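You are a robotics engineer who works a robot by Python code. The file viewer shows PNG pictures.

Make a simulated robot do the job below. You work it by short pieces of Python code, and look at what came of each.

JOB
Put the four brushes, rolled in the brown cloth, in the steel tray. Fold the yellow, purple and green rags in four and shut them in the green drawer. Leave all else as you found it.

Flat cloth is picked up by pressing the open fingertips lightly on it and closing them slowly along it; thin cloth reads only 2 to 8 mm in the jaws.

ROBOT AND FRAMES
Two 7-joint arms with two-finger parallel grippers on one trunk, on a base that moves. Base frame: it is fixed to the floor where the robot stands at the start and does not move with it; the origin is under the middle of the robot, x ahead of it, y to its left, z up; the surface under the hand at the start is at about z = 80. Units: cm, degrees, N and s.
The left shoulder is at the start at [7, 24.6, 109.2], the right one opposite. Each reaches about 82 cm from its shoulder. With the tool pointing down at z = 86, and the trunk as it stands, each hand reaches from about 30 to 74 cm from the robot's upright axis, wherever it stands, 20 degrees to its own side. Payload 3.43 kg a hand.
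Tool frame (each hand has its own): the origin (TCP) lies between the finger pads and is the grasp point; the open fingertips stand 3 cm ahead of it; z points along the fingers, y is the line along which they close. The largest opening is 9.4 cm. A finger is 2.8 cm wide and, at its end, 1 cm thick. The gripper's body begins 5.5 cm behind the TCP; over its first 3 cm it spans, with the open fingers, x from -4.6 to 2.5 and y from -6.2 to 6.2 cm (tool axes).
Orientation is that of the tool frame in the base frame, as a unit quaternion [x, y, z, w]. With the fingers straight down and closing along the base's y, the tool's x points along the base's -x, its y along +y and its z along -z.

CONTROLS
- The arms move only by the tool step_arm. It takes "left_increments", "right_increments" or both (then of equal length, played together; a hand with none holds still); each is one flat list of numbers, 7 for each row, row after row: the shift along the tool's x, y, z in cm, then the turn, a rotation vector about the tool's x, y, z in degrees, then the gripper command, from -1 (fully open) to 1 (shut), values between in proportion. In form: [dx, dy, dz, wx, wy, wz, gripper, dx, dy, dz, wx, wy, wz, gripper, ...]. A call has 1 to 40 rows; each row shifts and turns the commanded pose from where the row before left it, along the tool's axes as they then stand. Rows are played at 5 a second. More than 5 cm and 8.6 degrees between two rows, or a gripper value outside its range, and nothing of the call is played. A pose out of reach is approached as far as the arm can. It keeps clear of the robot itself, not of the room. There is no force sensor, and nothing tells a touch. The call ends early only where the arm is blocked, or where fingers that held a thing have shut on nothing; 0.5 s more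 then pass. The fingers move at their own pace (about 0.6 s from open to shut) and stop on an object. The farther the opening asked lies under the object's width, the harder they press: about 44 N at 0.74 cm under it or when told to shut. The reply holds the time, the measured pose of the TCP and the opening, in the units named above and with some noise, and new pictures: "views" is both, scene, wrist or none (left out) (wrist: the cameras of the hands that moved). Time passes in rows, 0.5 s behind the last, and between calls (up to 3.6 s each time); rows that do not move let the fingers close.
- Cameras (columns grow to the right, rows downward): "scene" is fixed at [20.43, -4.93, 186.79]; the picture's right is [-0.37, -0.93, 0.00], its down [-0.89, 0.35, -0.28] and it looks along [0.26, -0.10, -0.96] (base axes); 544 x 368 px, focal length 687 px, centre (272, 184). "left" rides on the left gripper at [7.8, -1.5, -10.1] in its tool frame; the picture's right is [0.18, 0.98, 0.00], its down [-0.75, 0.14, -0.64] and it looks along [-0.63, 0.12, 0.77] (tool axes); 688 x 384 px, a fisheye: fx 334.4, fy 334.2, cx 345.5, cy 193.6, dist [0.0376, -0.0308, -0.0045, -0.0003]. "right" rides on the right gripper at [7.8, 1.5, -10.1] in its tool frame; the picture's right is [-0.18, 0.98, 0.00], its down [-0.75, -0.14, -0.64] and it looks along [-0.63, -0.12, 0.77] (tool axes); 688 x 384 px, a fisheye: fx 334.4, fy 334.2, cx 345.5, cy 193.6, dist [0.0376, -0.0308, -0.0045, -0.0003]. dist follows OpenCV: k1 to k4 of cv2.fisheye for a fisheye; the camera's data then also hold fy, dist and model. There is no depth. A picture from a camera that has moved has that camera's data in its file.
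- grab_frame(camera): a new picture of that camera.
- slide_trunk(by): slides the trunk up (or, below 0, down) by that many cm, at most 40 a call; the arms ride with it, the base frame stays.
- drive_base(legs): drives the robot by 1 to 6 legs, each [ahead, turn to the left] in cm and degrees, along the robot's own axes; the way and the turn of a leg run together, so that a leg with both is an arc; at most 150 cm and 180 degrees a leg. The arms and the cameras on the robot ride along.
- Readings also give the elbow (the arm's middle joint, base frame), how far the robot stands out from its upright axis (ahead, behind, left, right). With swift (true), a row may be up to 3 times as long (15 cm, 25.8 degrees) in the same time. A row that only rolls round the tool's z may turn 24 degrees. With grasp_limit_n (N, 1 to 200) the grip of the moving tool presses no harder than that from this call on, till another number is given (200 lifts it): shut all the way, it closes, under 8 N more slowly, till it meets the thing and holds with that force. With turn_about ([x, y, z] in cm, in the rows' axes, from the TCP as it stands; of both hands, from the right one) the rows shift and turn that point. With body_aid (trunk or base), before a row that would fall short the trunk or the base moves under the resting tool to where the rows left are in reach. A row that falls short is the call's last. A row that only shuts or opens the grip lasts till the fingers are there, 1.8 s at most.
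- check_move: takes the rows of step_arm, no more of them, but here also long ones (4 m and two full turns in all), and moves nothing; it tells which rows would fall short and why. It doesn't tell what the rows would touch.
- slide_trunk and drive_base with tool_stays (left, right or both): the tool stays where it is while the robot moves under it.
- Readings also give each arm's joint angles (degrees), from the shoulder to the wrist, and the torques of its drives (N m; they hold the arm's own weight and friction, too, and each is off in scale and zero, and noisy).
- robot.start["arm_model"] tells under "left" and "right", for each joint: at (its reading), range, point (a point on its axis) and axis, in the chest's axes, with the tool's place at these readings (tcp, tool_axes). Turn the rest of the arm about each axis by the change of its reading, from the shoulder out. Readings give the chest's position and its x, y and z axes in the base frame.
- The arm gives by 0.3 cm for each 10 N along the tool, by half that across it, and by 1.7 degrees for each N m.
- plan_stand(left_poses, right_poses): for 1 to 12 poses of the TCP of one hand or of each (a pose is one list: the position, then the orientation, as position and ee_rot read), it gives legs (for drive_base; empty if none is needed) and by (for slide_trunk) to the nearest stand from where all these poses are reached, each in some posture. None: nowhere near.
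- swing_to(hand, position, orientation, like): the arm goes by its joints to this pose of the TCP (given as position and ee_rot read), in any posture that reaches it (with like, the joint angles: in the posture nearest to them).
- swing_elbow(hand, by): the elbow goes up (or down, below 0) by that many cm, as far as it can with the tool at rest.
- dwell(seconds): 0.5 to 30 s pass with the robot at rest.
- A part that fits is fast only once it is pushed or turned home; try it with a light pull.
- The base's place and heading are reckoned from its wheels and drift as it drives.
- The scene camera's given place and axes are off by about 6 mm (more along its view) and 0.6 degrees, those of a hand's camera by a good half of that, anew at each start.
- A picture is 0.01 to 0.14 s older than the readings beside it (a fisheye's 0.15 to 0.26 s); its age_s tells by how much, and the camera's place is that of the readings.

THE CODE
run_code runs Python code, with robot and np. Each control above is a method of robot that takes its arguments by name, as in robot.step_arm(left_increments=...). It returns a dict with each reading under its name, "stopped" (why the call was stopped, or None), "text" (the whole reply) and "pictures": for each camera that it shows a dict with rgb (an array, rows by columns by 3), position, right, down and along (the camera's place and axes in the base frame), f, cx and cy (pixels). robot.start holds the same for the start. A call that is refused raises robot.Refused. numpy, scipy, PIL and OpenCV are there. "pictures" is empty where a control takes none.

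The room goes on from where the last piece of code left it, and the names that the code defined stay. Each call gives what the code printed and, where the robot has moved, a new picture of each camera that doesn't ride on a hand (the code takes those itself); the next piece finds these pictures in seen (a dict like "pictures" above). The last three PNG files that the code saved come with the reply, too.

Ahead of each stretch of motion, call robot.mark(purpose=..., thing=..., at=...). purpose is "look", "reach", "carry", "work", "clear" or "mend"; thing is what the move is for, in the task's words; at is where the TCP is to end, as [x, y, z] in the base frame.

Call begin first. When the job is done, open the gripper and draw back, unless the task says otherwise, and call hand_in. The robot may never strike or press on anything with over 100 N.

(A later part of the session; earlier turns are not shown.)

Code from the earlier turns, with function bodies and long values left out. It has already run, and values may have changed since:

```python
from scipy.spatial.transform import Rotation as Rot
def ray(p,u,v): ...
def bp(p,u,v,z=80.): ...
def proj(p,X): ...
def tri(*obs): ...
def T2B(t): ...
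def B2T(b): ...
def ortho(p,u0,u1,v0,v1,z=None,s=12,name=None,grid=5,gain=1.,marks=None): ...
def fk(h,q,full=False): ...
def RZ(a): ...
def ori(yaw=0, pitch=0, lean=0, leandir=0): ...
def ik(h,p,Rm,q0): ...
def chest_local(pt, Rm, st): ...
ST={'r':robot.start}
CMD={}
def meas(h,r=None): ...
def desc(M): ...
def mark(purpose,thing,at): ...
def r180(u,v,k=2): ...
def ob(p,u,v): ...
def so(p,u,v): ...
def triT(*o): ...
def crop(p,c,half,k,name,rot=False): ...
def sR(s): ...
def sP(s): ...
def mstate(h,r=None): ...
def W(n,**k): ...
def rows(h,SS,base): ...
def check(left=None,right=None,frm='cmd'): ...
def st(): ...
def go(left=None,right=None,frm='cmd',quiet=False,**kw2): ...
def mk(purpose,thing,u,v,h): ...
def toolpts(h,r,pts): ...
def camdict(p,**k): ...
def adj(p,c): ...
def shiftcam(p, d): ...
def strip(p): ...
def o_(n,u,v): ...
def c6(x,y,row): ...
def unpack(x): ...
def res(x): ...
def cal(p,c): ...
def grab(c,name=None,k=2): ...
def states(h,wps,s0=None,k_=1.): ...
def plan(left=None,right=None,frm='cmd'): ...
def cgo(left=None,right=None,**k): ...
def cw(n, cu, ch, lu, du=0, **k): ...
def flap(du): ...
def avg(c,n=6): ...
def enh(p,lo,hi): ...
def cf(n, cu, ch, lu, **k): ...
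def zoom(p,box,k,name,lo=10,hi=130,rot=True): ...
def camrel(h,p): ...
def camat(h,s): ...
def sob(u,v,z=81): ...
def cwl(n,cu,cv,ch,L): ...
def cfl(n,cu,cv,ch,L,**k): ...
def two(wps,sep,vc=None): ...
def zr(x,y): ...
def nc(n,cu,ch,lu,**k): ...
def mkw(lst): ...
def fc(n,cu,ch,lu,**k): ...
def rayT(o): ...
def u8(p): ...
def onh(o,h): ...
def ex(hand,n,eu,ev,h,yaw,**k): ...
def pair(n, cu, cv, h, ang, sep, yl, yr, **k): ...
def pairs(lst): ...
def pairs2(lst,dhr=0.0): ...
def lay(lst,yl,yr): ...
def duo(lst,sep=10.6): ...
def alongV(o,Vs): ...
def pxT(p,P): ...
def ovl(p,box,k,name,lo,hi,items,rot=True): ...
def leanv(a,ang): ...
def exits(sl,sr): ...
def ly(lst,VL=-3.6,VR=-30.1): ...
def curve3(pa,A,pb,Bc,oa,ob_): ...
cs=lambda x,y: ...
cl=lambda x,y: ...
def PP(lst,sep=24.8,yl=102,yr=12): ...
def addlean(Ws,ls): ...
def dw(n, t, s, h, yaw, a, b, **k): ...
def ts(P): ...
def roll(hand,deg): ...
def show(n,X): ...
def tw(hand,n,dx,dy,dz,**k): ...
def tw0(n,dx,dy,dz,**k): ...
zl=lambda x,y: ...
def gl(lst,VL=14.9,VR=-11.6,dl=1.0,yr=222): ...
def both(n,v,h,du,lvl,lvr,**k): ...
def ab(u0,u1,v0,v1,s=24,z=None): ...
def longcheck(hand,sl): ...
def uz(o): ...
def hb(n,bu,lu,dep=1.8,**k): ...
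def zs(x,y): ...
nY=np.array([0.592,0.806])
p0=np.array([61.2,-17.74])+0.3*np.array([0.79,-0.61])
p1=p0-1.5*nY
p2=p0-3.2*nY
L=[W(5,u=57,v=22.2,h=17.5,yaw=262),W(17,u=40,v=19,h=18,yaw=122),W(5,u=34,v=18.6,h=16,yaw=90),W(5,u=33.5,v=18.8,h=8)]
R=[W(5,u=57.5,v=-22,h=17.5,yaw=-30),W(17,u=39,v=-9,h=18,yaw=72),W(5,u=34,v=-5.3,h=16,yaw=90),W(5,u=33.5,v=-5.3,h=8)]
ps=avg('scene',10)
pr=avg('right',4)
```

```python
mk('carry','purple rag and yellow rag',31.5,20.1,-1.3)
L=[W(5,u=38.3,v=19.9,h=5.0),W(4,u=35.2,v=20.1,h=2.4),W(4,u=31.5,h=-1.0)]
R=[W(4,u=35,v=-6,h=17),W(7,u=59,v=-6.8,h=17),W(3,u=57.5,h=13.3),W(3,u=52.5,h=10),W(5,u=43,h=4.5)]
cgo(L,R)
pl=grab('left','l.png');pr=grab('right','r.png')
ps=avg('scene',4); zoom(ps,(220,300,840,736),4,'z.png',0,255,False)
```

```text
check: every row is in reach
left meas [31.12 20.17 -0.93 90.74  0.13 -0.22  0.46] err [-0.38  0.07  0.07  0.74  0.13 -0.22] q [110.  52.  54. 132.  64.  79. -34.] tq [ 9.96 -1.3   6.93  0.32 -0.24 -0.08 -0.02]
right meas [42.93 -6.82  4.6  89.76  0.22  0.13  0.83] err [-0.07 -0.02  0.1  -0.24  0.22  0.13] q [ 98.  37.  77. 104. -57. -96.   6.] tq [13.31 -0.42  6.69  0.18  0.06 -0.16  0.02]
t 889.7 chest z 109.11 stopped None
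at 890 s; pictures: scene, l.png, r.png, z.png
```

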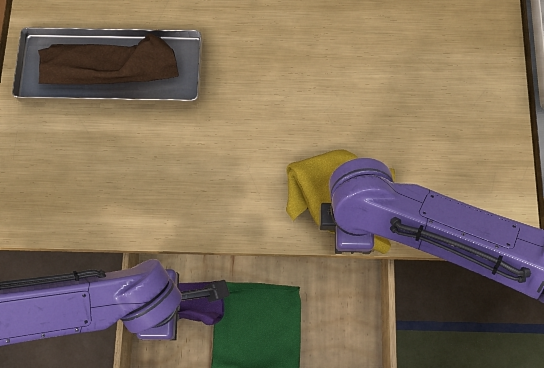

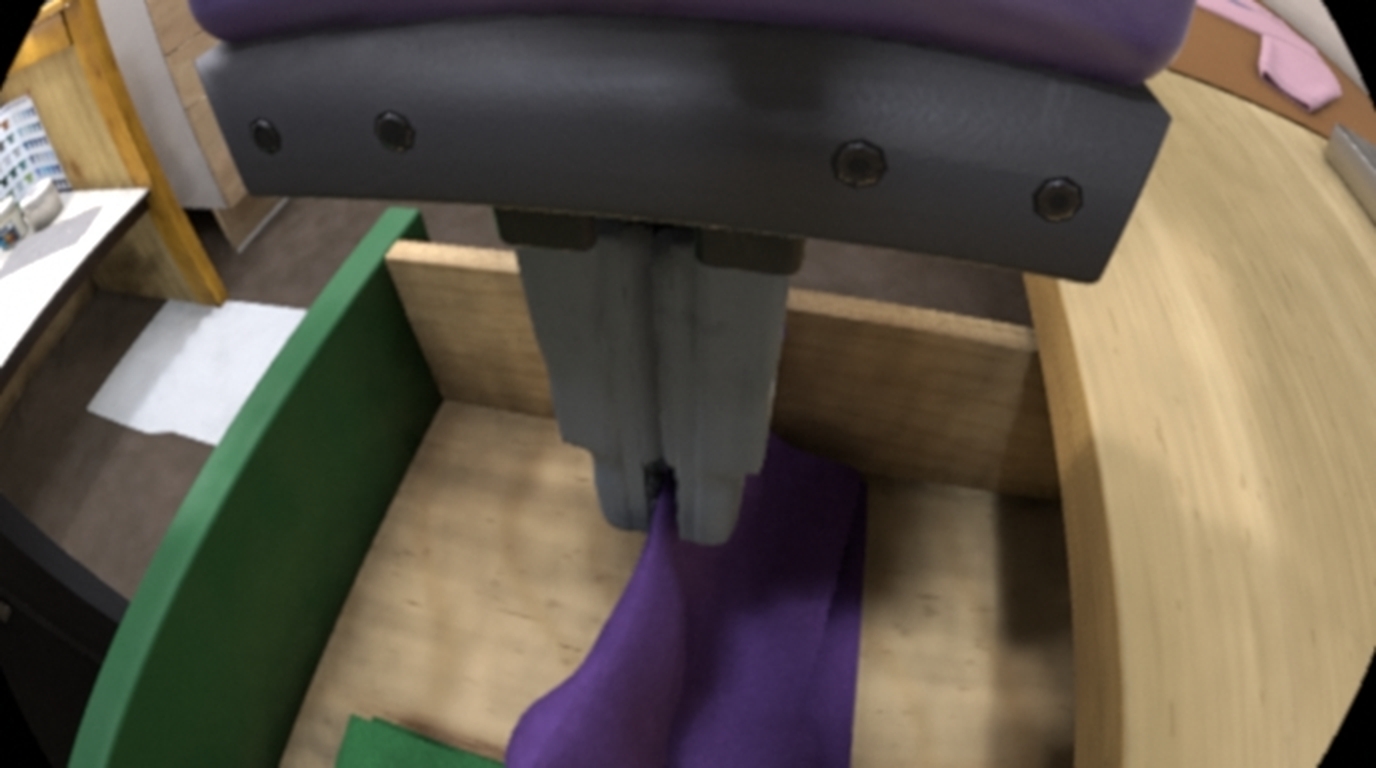

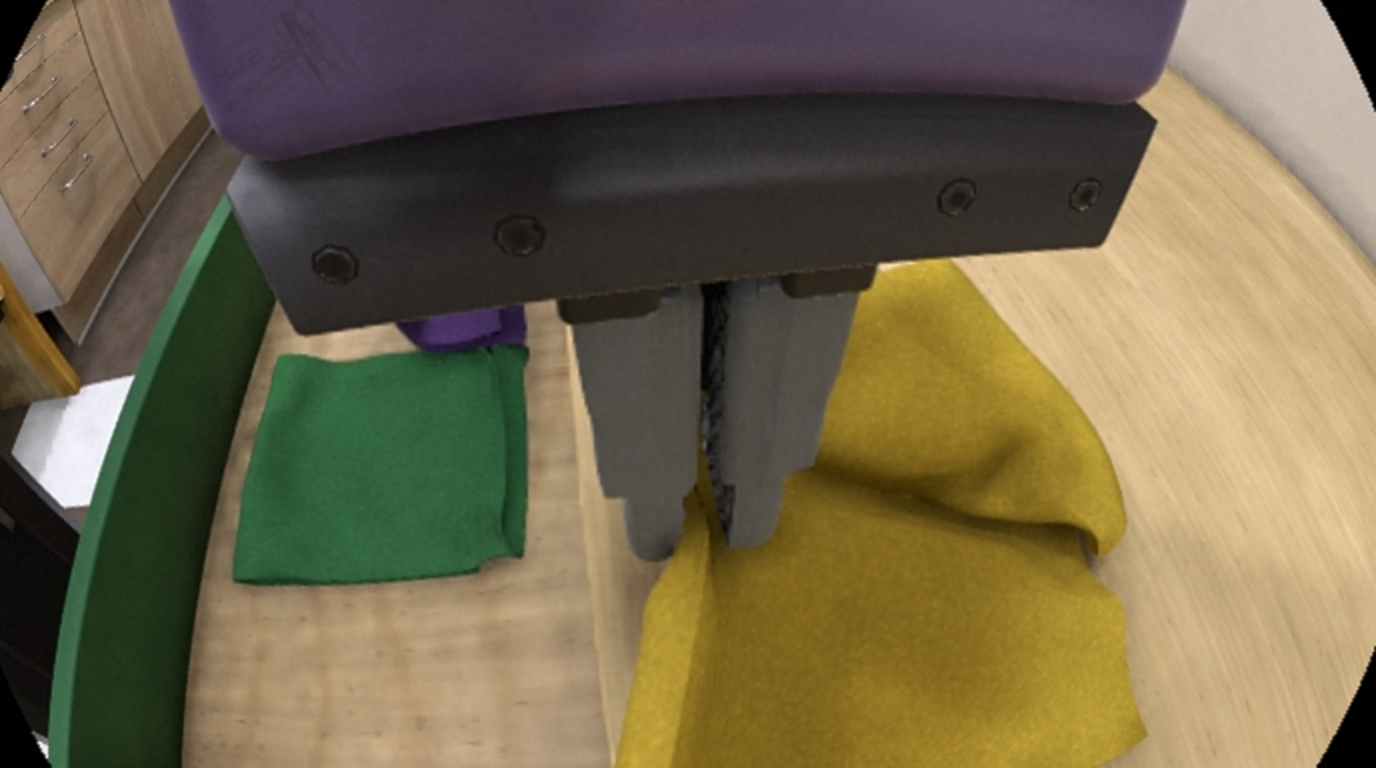

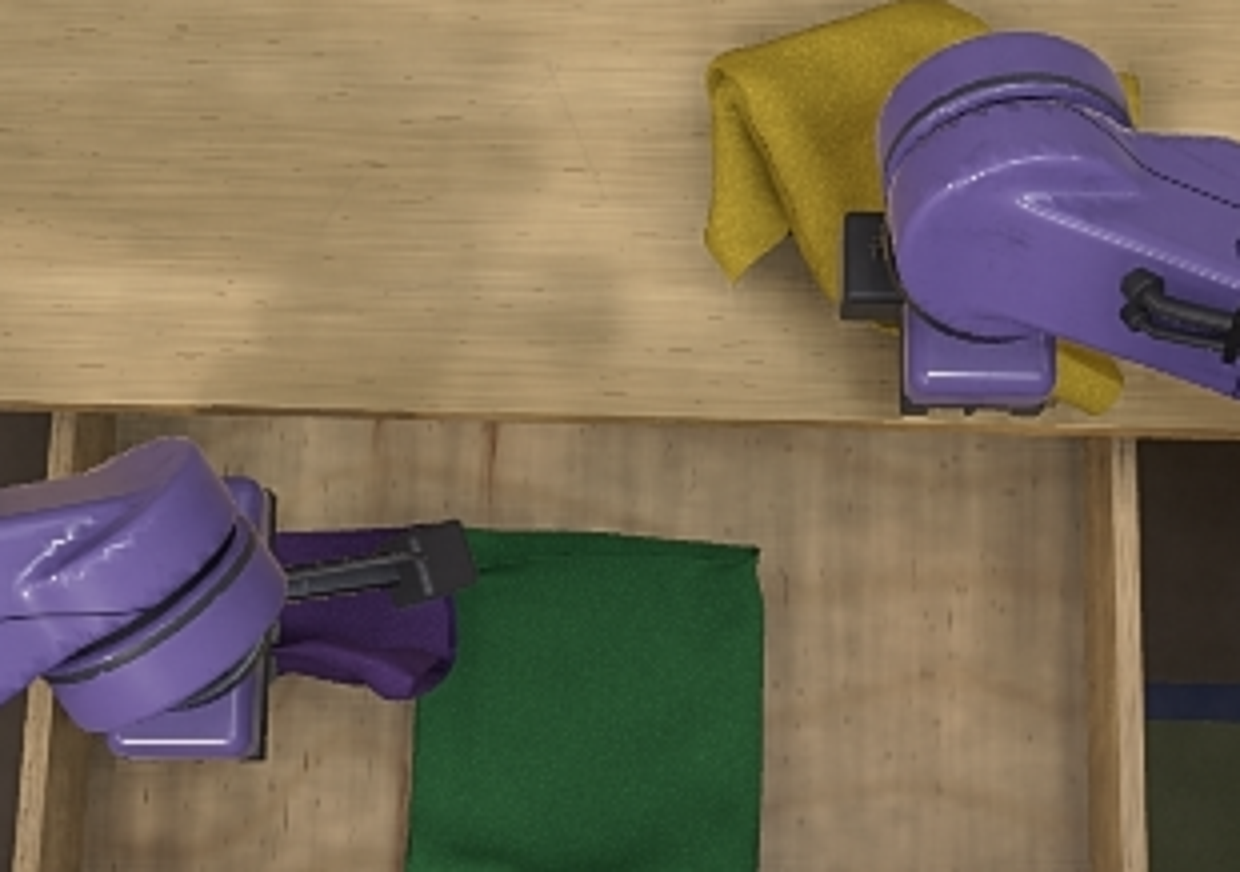

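```python
mk('carry','purple rag',23.6,19.9,-9.7)
cgo([W(4,u=26.8,v=20,h=-5.8),W(3,u=24.1,v=19.9,h=-8.8),W(2,u=23.7,h=-9.7)],None)
pl=grab('left','l0.png')
mk('clear','purple rag',26,19.9,1)
cgo([W(4,u=22.9,h=-9.5,w=2.5,lu=-5),W(2,u=22.9,h=-7.5,lu=-5),W(4,u=28,v=19,h=1,lu=-2,w=3.8)],None)
pl=grab('left','l.png');pr=grab('right','r.png')
```

```text
check: every row is in reach
left meas [23.38 19.89 -9.6  90.74  0.13 -0.22  0.46] err [-0.32 -0.01  0.1   0.74  0.13 -0.22] q [ 98.  49.  45. 138.  42.  72. -14.] tq [ 7.91 -0.72  4.88  1.85 -0.13 -0.04 -0.05]
right meas [42.92 -6.85  4.59 89.92  0.06  0.1   0.83] err [-0.08 -0.05  0.09 -0.08  0.06  0.1 ] q [ 98.  37.  77. 104. -56. -96.   6.] tq [13.68 -0.87  6.73 -0.09 -0.04 -0.18 -0.03]
t 892.0 chest z 109.11 stopped None
check: every row is in reach
left meas [27.58 19.02  1.06 90.74 -1.94 -0.24  3.84] err [-0.42  0.02  0.06  0.74  0.06 -0.24] q [112.  52.  56. 138.  66.  82. -31.] tq [ 9.33 -1.54  6.5   0.14 -0.19 -0.07  0.01]
right meas [42.92 -6.83  4.58 89.92  0.06  0.1   0.83] err [-0.08 -0.03  0.08 -0.08  0.06  0.1 ] q [ 98.  37.  77. 104. -57. -96.   6.] tq [14.02 -0.8   6.9  -0.03 -0.01 -0.19 -0.03]
t 894.7 chest z 109.14 stopped None
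at 895 s; pictures: scene, l0.png, l.png, r.png
```

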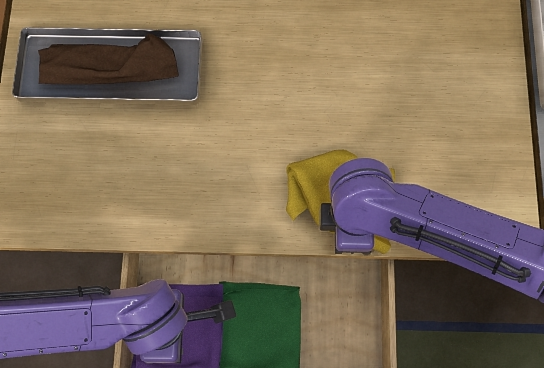

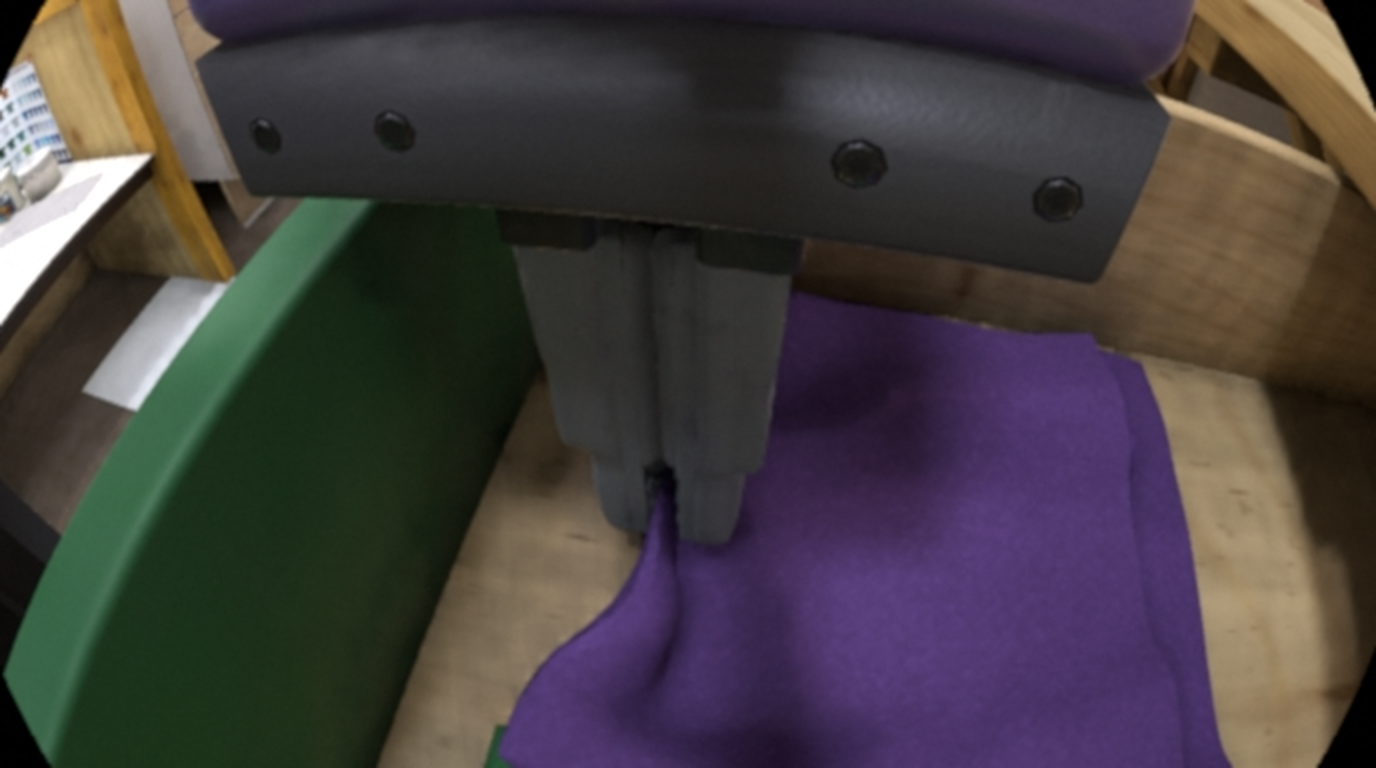

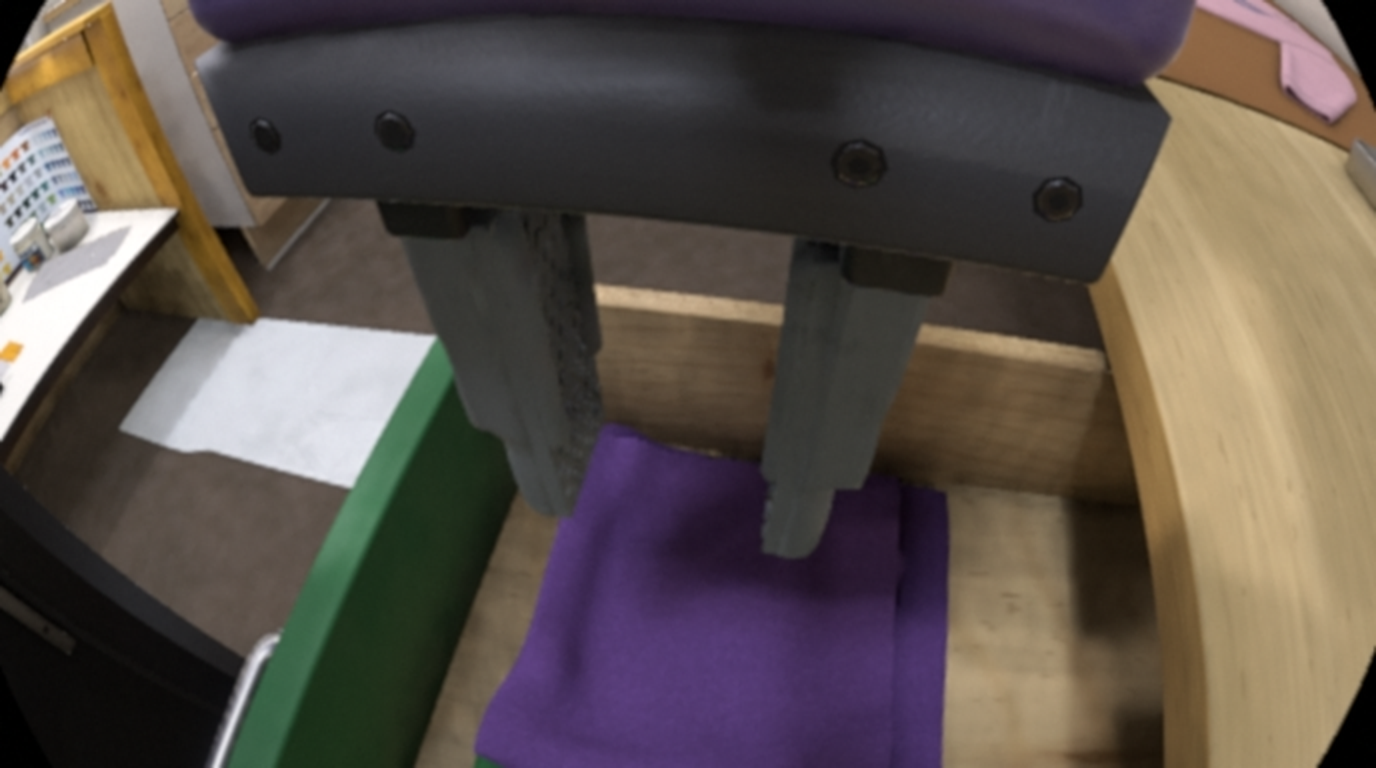

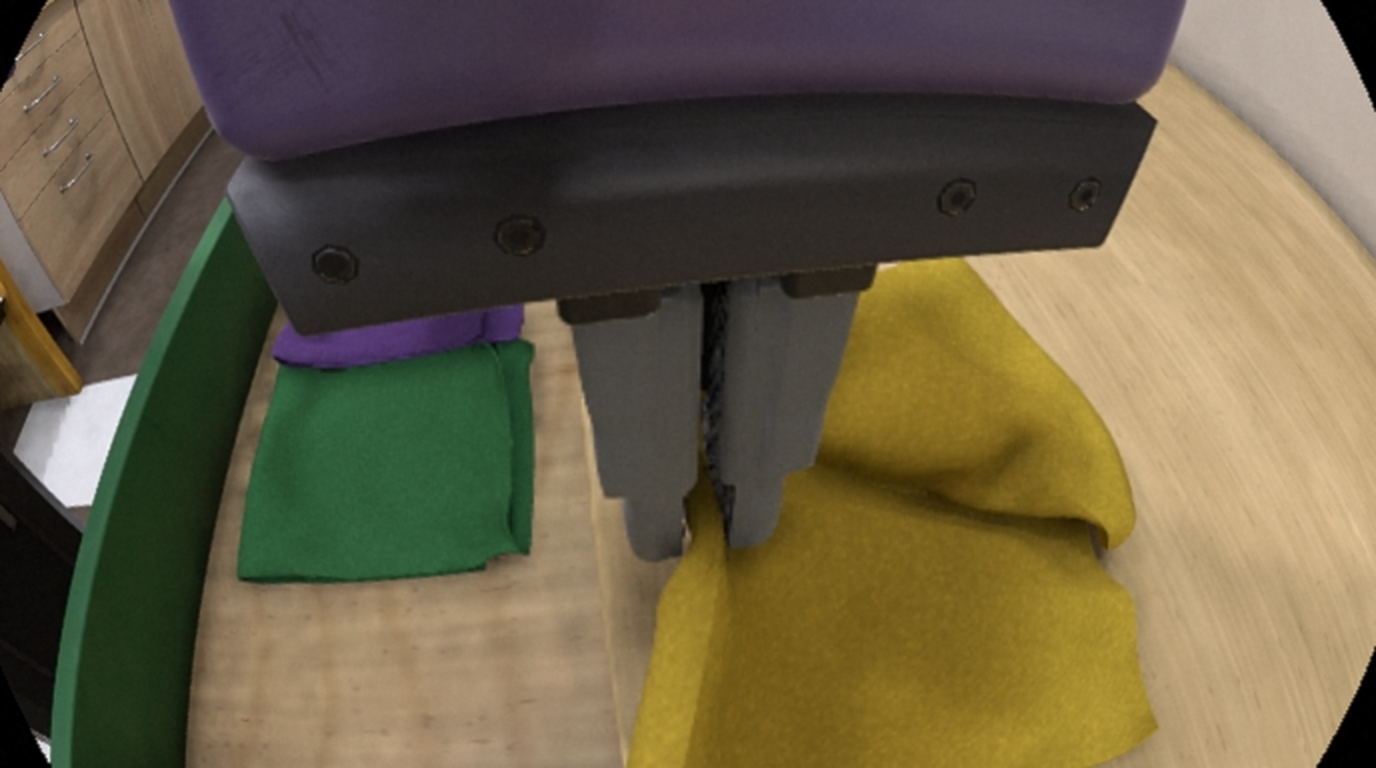

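```python
ps=avg('scene',12); zoom(ps,(540,270,820,520),8,'z.png',0,220,False)
ortho(enh(ps,0,220),38,62,-18,6,s=36,grid=2,name='a.png',z=81)
pr=avg('right',4)
ortho(enh(pr,0,255),38,62,-18,6,s=36,grid=2,name='b.png',z=81)
```

```text
at 895 s; pictures: z.png, a.png, b.png
```

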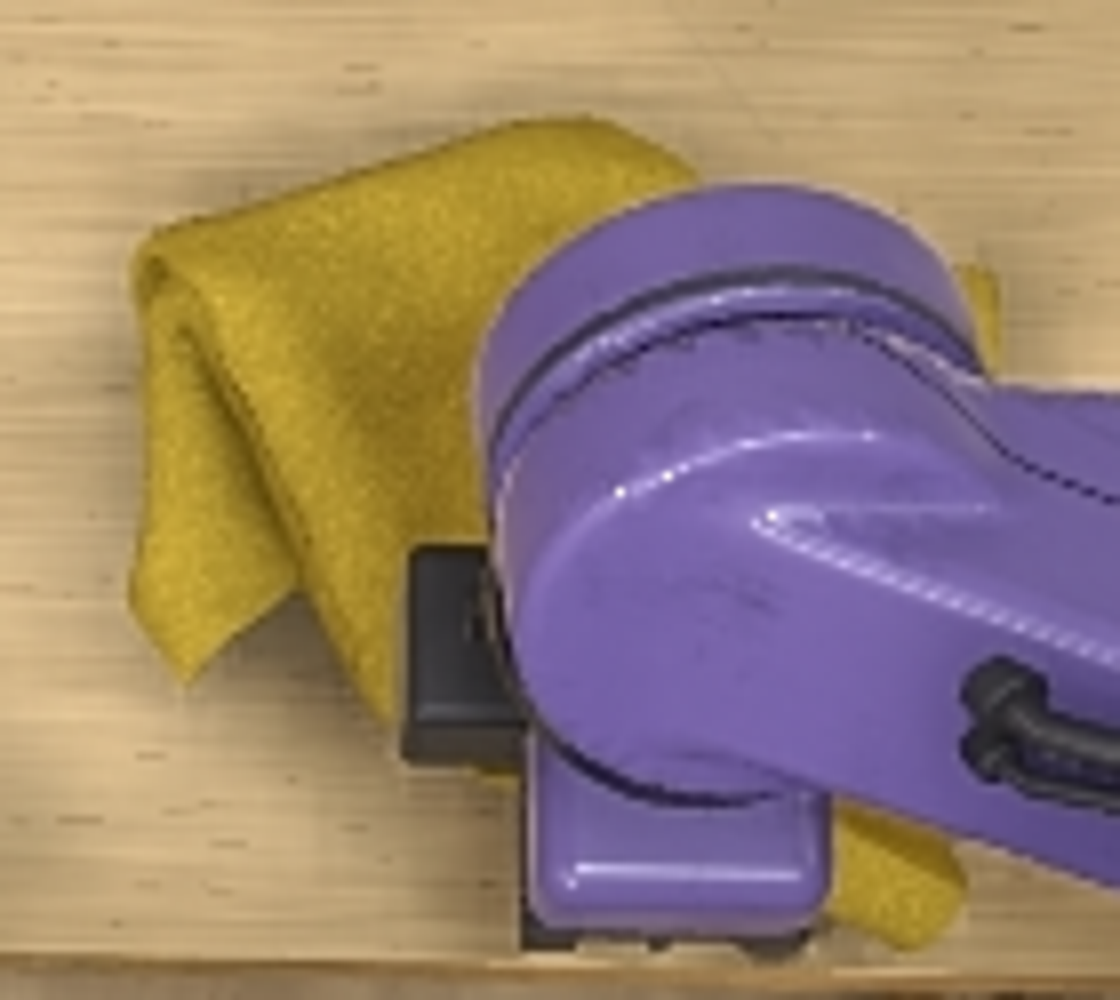

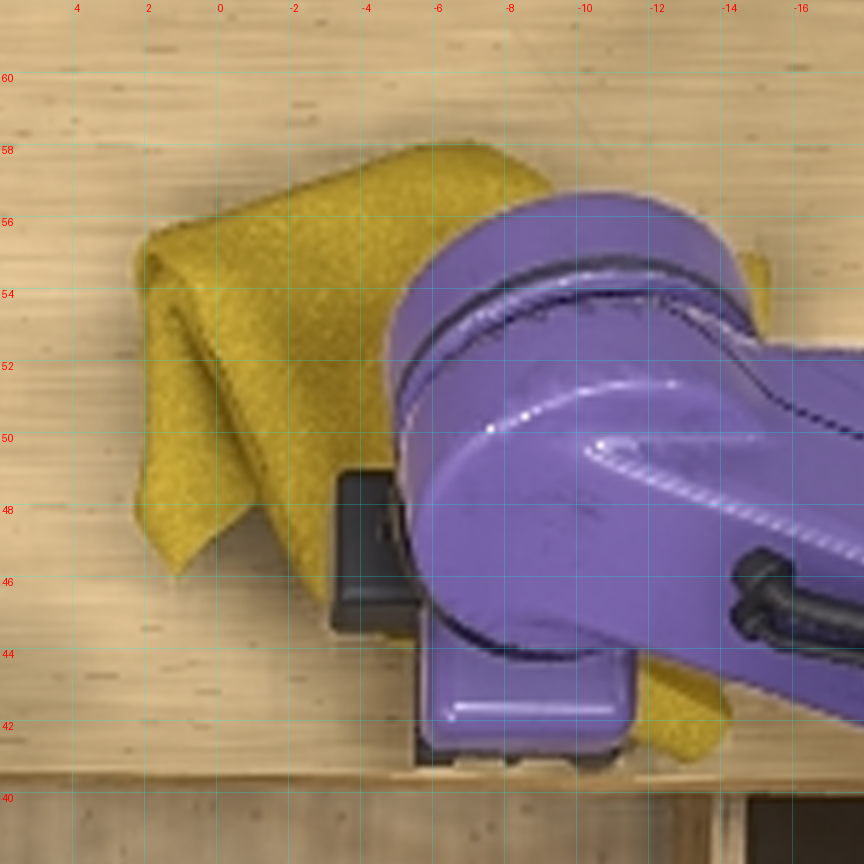

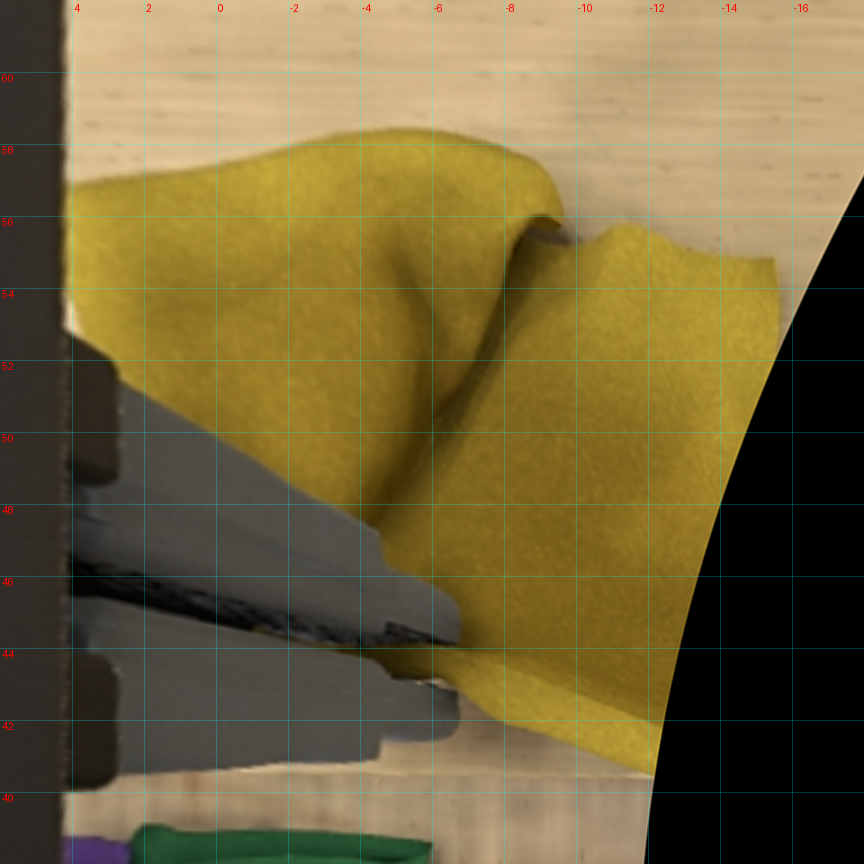

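```python
mk('mend','yellow rag',50,9,7)
cgo([W(5,u=37,v=17,h=6,yaw=125,lu=0,lv=0),W(14,u=50,v=9,h=7,yaw=240,w=7)],None)
pl=avg('left',4); zoom(pl,(0,0,1376,768),2,'l.png',0,230,True)
```

```text
check: every row is in reach
left meas [ 49.72   9.27   7.08 240.32  -0.09  -0.08   6.94] err [-0.28  0.27  0.08  0.32 -0.09 -0.08] q [102.  21.  75.  82.  73.  97.  89.] tq [14.65  0.4   8.37 -1.09 -0.08  0.05  0.02]
right meas [42.92 -6.87  4.58 89.92  0.06  0.1   0.83] err [-0.08 -0.07  0.08 -0.08  0.06  0.1 ] q [ 98.  37.  77. 104. -56. -96.   6.] tq [13.83 -0.82  6.78 -0.25 -0.03 -0.18 -0.01]
t 899.8 chest z 109.03 stopped None
at 900 s; pictures: scene, l.png
```

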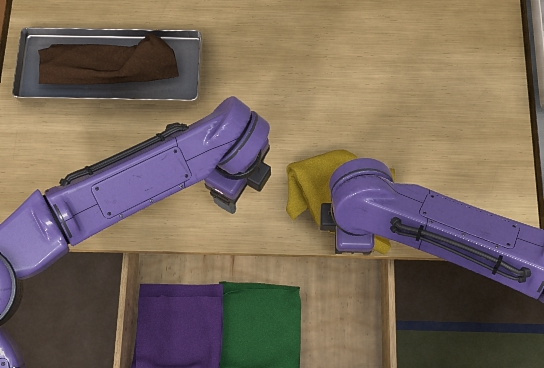

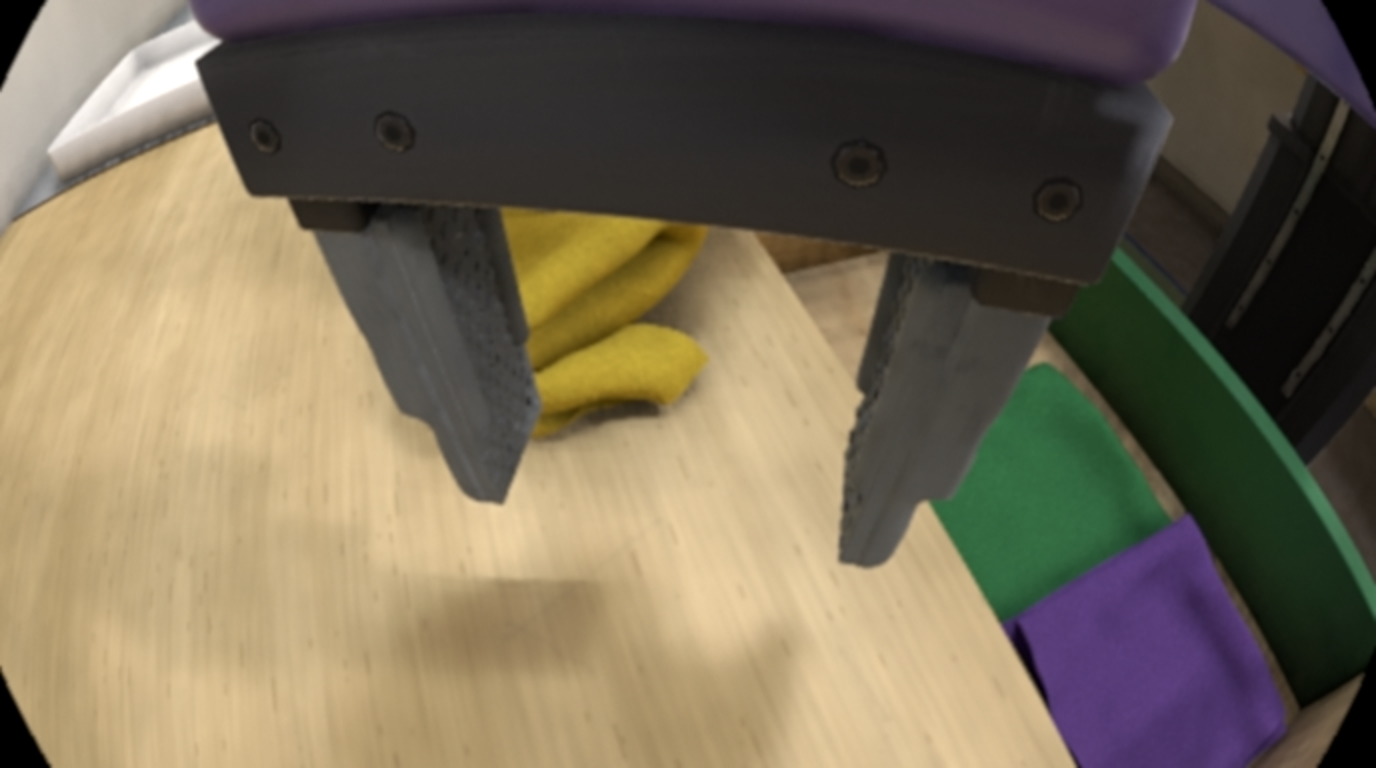

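```python
mk('mend','yellow rag',44,-24,12)
cgo(None,[W(4,u=43.6,v=-8,h=0.9),W(3,w=3.0),W(3,h=6),W(5,u=48,v=-22,h=10,w=7)])
ps=avg('scene',10)
ortho(enh(ps,0,220),38,62,-20,6,s=36,grid=2,name='a.png',z=81)
pr=avg('right',3); zoom(pr,(0,0,1376,768),2,'r.png',0,255,True)
pl=avg('left',3); zoom(pl,(0,0,1376,768),2,'l.png',0,230,True)
```

```text
check: every row is in reach
left meas [ 49.73   9.25   7.11 240.46  -0.09  -0.08   6.94] err [-0.27  0.25  0.11  0.46 -0.09 -0.08] q [102.  21.  75.  82.  73.  97.  89.] tq [15.33  0.5   8.07 -1.1  -0.2   0.    0.  ]
right meas [ 47.83 -22.05  10.    89.92   0.     0.     7.03] err [-0.17 -0.05  0.   -0.08  0.    0.  ] q [ 102.   54.   79.   97.  -49. -107.  -13.] tq [13.59 -1.66  6.91 -0.48 -0.12 -0.28 -0.03]
t 903.5 chest z 109.06 stopped None
at 903 s; pictures: scene, a.png, r.png, l.png
```

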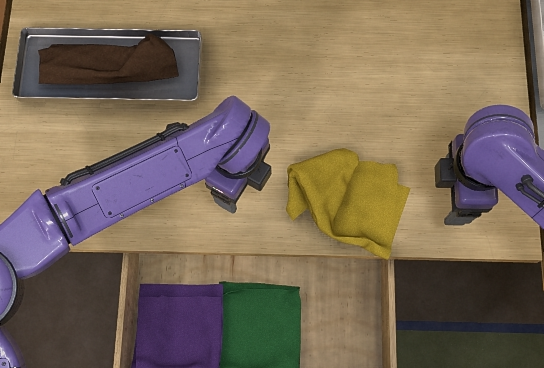

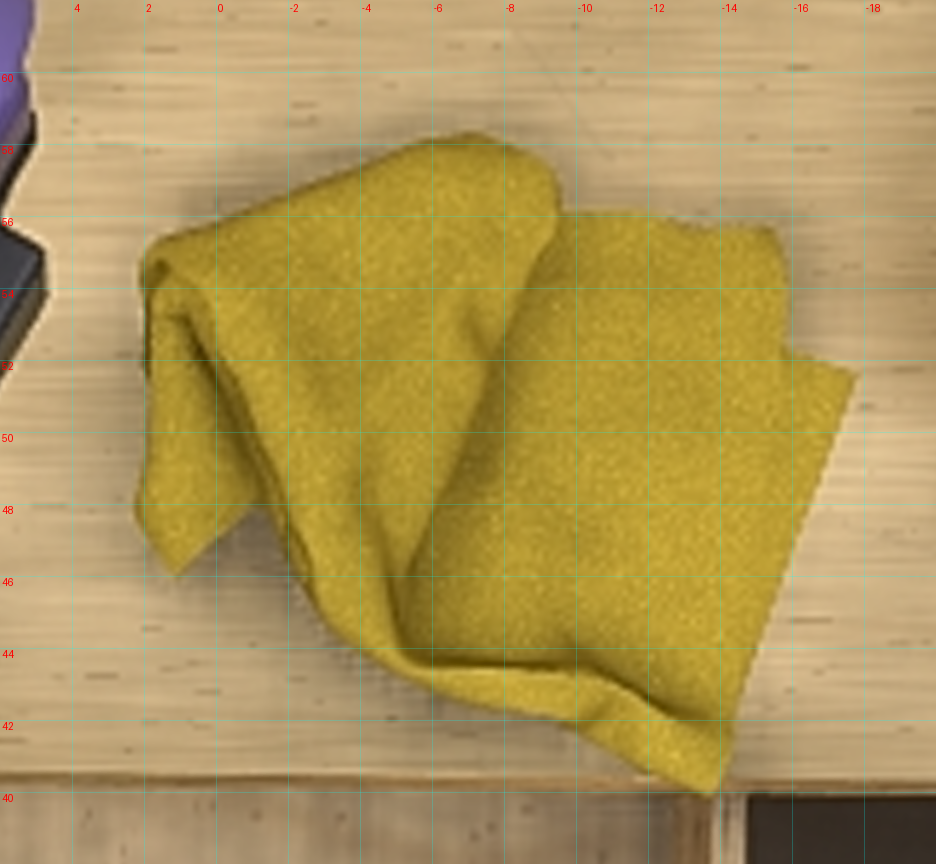

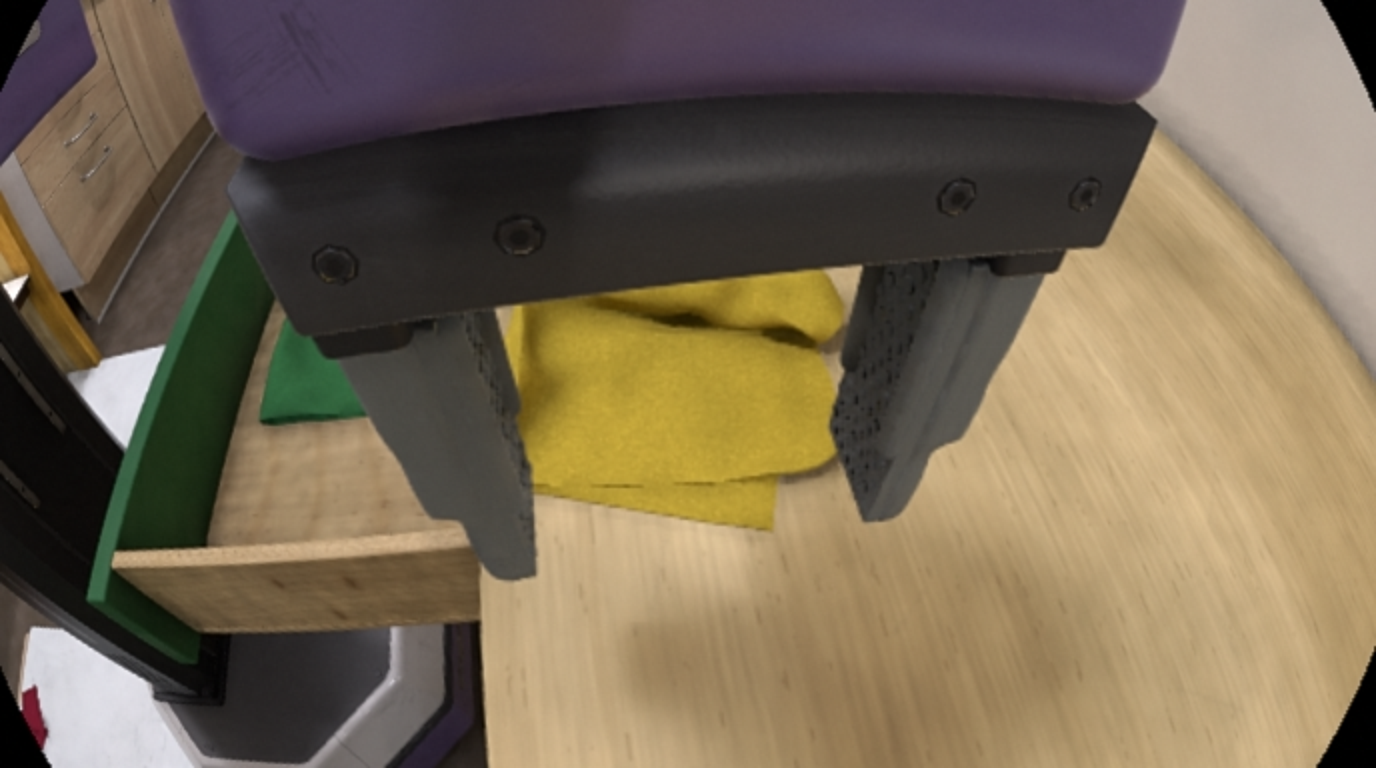

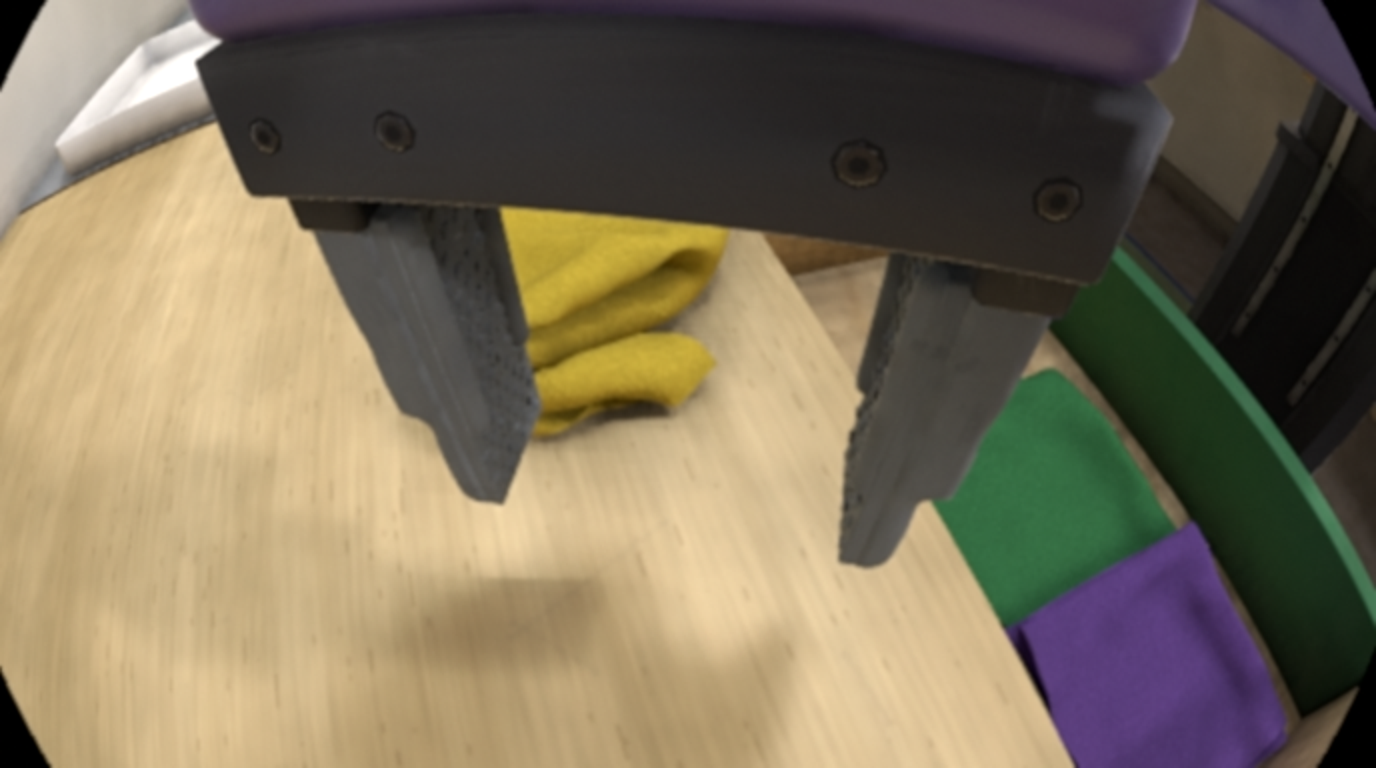

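```python
def poseB(s):
    s=np.array(s,float); P=T2B(sP(s)); M=RZ(-22.76)@sR(s); return [float(x) for x in P]+[float(x) for x in Rot.from_matrix(M).as_quat()]
print(np.round(poseB(CMD['left']),2),ST['r']['left_position'],ST['r']['left_ee_rot'])
r=robot.plan_stand(left_poses=[poseB([54.2,-14.3,0,174,0,4,3])],right_poses=[poseB([50,-16,0,161,0,4,3])]); print(r['text'])
# emulate the stand after an arc [5,-12]
def emu(s,ahead=5,turn=-12):
    b0=np.array(B2T(np.array([*ST['r']['robot x, y, heading'][:2],0]))[:2]); a=np.radians(turn/2)
    b1=b0+ahead*np.array([np.cos(a),np.sin(a)]); Q=RZ(-turn)[:2,:2]
    s=np.array(s,float); s[:2]=b0+Q@(s[:2]-b1); s[3]-=turn; s[4:6]=Q@s[4:6]; return s
print(B2T(np.array([*ST['r']['robot x, y, heading'][:2],0])))
longcheck('left',[emu(s) for s in [[54,-5,7,200,0,0,3],[54.2,-14.3,4,174,0,4,3],[54.2,-14.3,0,174,0,4,3],[45,-3,9,250,0,0,0],[45,14,30,270,0,0,0],[37,14,23,270,0,0,0],[62,14,12,270,0,0,0],[44,14,1,270,0,0,0],[50,0,8,200,0,0,0],[55,-11,0,180,-3,4,0]]])
longcheck('right',[emu(s) for s in [[50,-22,7,140,0,0,3],[50,-16,0,161,0,4,3],[45,-12,30,90,0,0,0],[37,-12,23,90,0,0,0],[62,-12,12,90,0,0,0],[44,-12,1,90,0,0,0],[44,-11,0,0,3,4,0],[44,2,12,0,3,5,0],[44,13,1,0,3,10,0]]])
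```

```text
[ 49.59 -11.04  90.     0.95   0.32   0.     0.  ] [49.44, -10.71, 90.11] [0.946, 0.323, -0.001, 0.0]
legs: [[0.0, -45.0], [21.21, 0.0], [0.0, 45.0]]
by: 0.0
[-5.62  3.83  0.  ]
every row is in reach
right hand would fall short: row 5, 6, 7 (row 5: the arm would meet the other arm; short by 10.3 cm and 0.0 degrees; another posture of the arm reaches the last pose; with body_aid the robot looks for a place from which the rows are in reach)
at 903 s; pictures: scene
```

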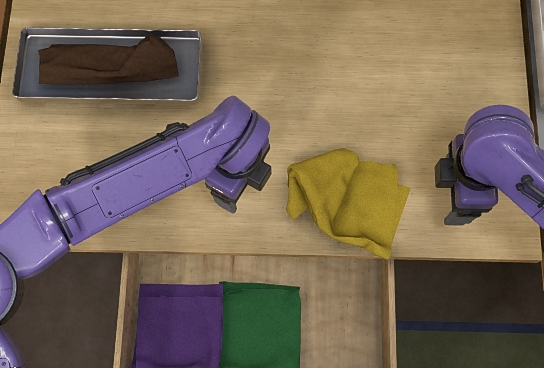

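```python
for nm,o in [('L',ob(pl,1272,125)),('L',ob(pl,1200,305)),('R',ob(pr,3,292)),('R',ob(pr,110,450)),('R',ob(pr,222,650))]:
    print(nm,alongV(o,[-6,-4,-2] if nm=='L' else [9.6,11.6,13.6]))
```

```text
L [array([-7.6, -6. , 84.2]), array([-2.4, -4. , 85.6]), array([ 2.9, -2. , 86.9])]
L [array([-13.3,  -6. ,  61.3]), array([-7.6, -4. , 64.7]), array([-1.8, -2. , 68.1])]
R [array([-6.7,  9.6, 80.2]), array([-9.4, 11.6, 79. ]), array([-12. ,  13.6,  77.9])]
R [array([-8.7,  9.6, 57.1]), array([-11.5,  11.6,  54.7]), array([-14.3,  13.6,  52.4])]
R [array([-32.4,   9.6,  -3.7]), array([-36.4,  11.6,  -9.2]), array([-40.4,  13.6, -14.6])]
at 903 s; pictures: none, as the robot has not moved
```

```python
mk('mend','yellow rag',56,-2,7)
r=robot.drive_base(legs=[[4.5,-12]]); ST['r']=r
print(r['stopped'],r['robot x, y, heading'],B2T(np.array([*r['robot x, y, heading'][:2],0])))
for h in CMD:
    w=CMD[h][6]; CMD[h]=mstate(h); CMD[h][6]=w
st()
pl=avg('left',3); zoom(pl,(0,0,1376,768),2,'l.png',0,230,True)
pr=avg('right',3); zoom(pr,(0,0,1376,768),2,'r.png',0,255,True)
```

```text
None [0.72, 3.44, -35.2] [-0.67  3.45  0.  ]
left meas [ 54.11  -2.91   7.17 228.3   -0.09  -0.07   6.94] err [0. 0. 0. 0. 0. 0.] q [102.  21.  75.  82.  73.  97.  89.] tq [15.17  1.39  8.32 -0.94 -0.18 -0.11 -0.01]
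right meas [ 45.66 -33.07  10.08  77.68  -0.06  -0.25   7.03] err [0. 0. 0. 0. 0. 0.] q [ 103.   54.   79.   97.  -49. -107.  -13.] tq [14.01 -2.45  6.9  -0.47 -0.05 -0.23 -0.05]
t 905.3 chest z 109.07 stopped None
at 905 s; pictures: scene, l.png, r.png
```

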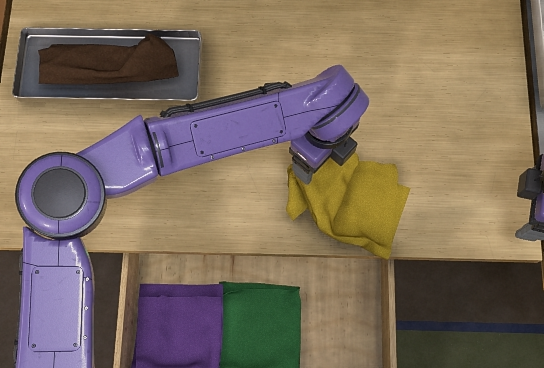

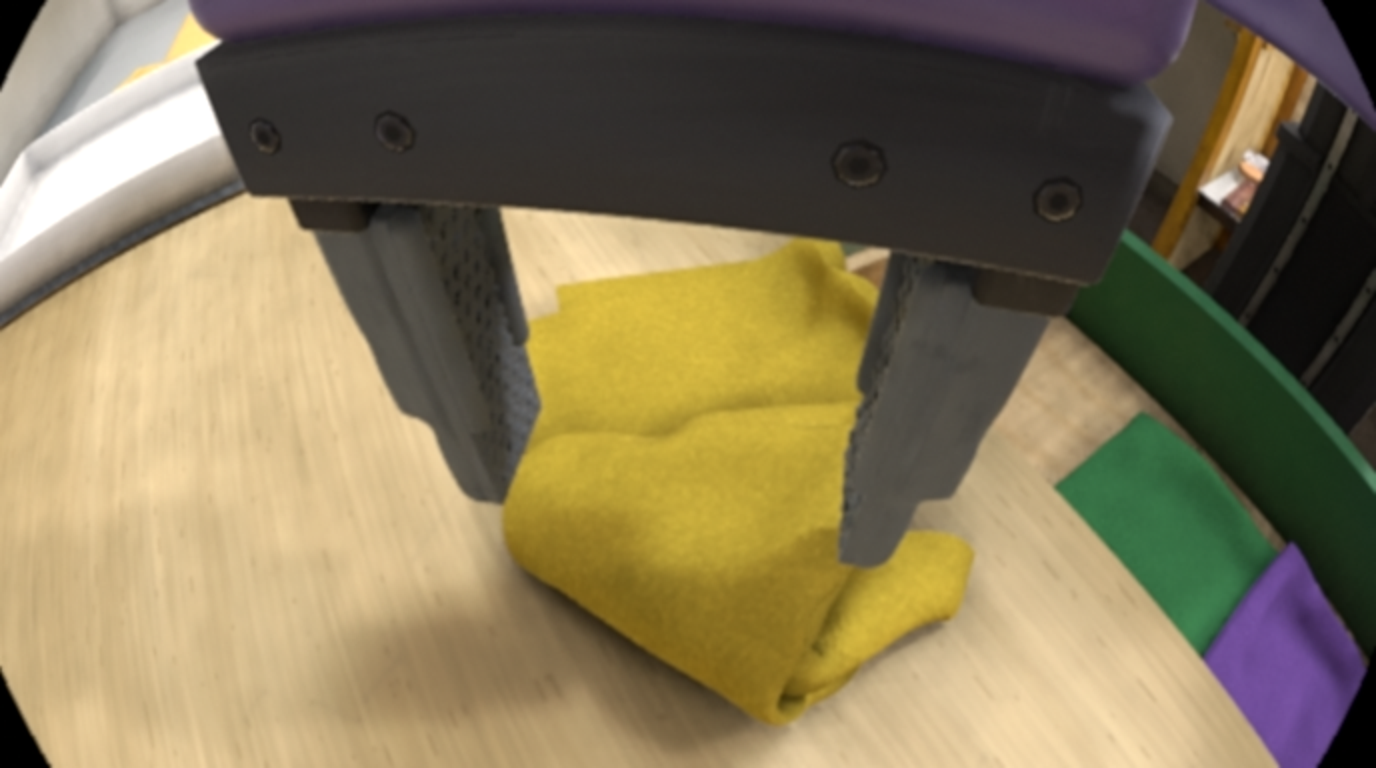

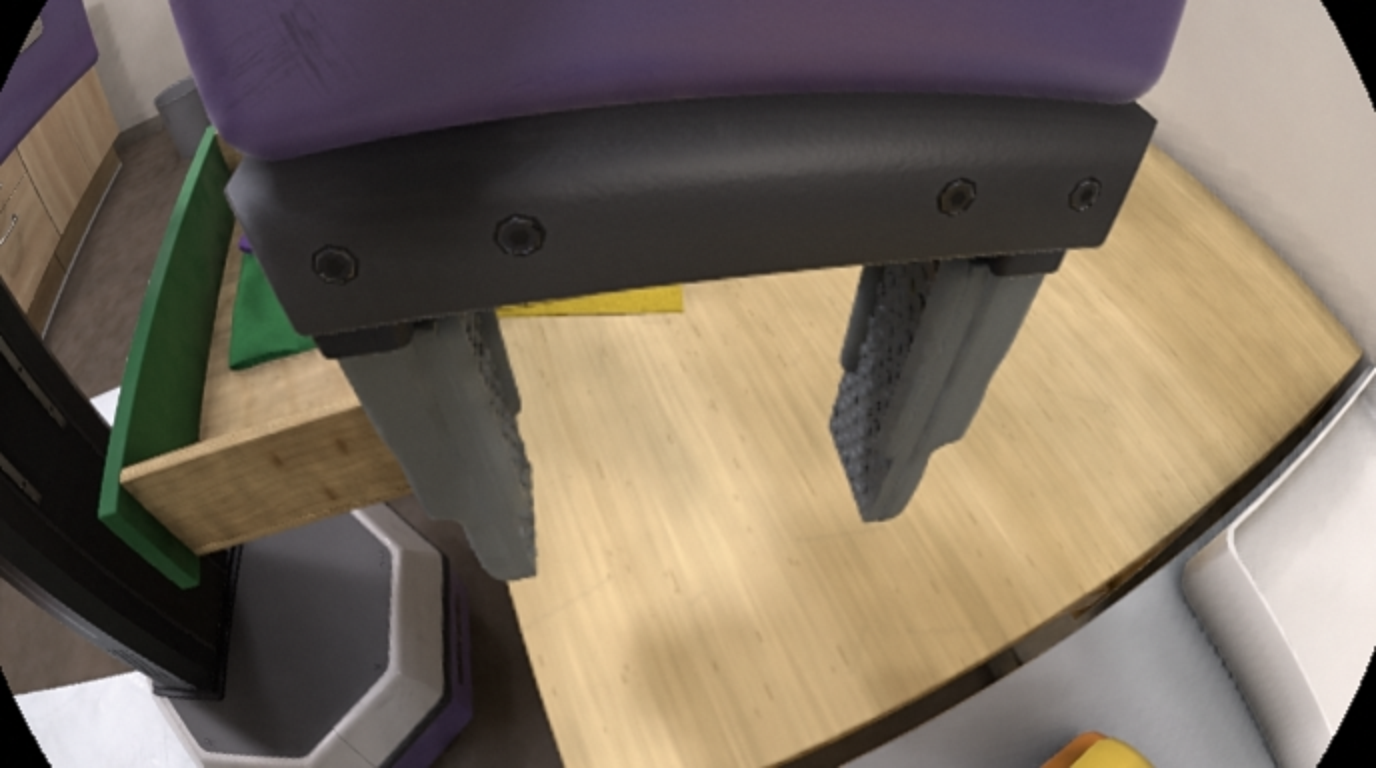

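```python
print('B',onh(ob(pl,558,286),0.2),onh(ob(pr,682,311),0.2))
CMD['left']=np.array([54.35,-3.1,7.1,228,0,0,7]);CMD['right']=np.array([45.8,-33,10.1,77.7,0,0,7])
mk('mend','yellow rag',54.3,-14.8,4)
cgo([W(4,u=54.4,v=-10,h=6.5,yaw=200,w=4.5),W(4,u=54.4,v=-14.9,h=4,yaw=176,lv=4,w=3.4)],None)
pl=avg('left',4); zoom(pl,(0,0,1376,768),2,'l.png',0,230,True)
ortho(enh(pl,0,230),44,62,-22,-4,s=40,grid=1,name='a.png',z=80.4)
```

```text
B [ 51.4 -17.9  80.2] [ 51.7 -18.1  80.2]
check: every row is in reach
left meas [ 54.26 -14.68   4.12 176.16  -0.19   3.92   3.34] err [-0.14  0.22  0.12  0.16 -0.19 -0.08] q [ 96. -10.  70.  45.  77. 100.  30.] tq [16.19  2.36  5.71 -1.47 -0.18 -0.02 -0.06]
right meas [ 45.67 -33.13  10.06  77.68  -0.07  -0.09   7.03] err [-0.13 -0.13 -0.04 -0.02 -0.07 -0.09] q [ 103.   54.   79.   97.  -49. -107.  -13.] tq [13.6  -2.24  7.05 -0.53 -0.04 -0.2   0.  ]
t 908.7 chest z 109.07 stopped None
at 909 s; pictures: scene, l.png, a.png
```

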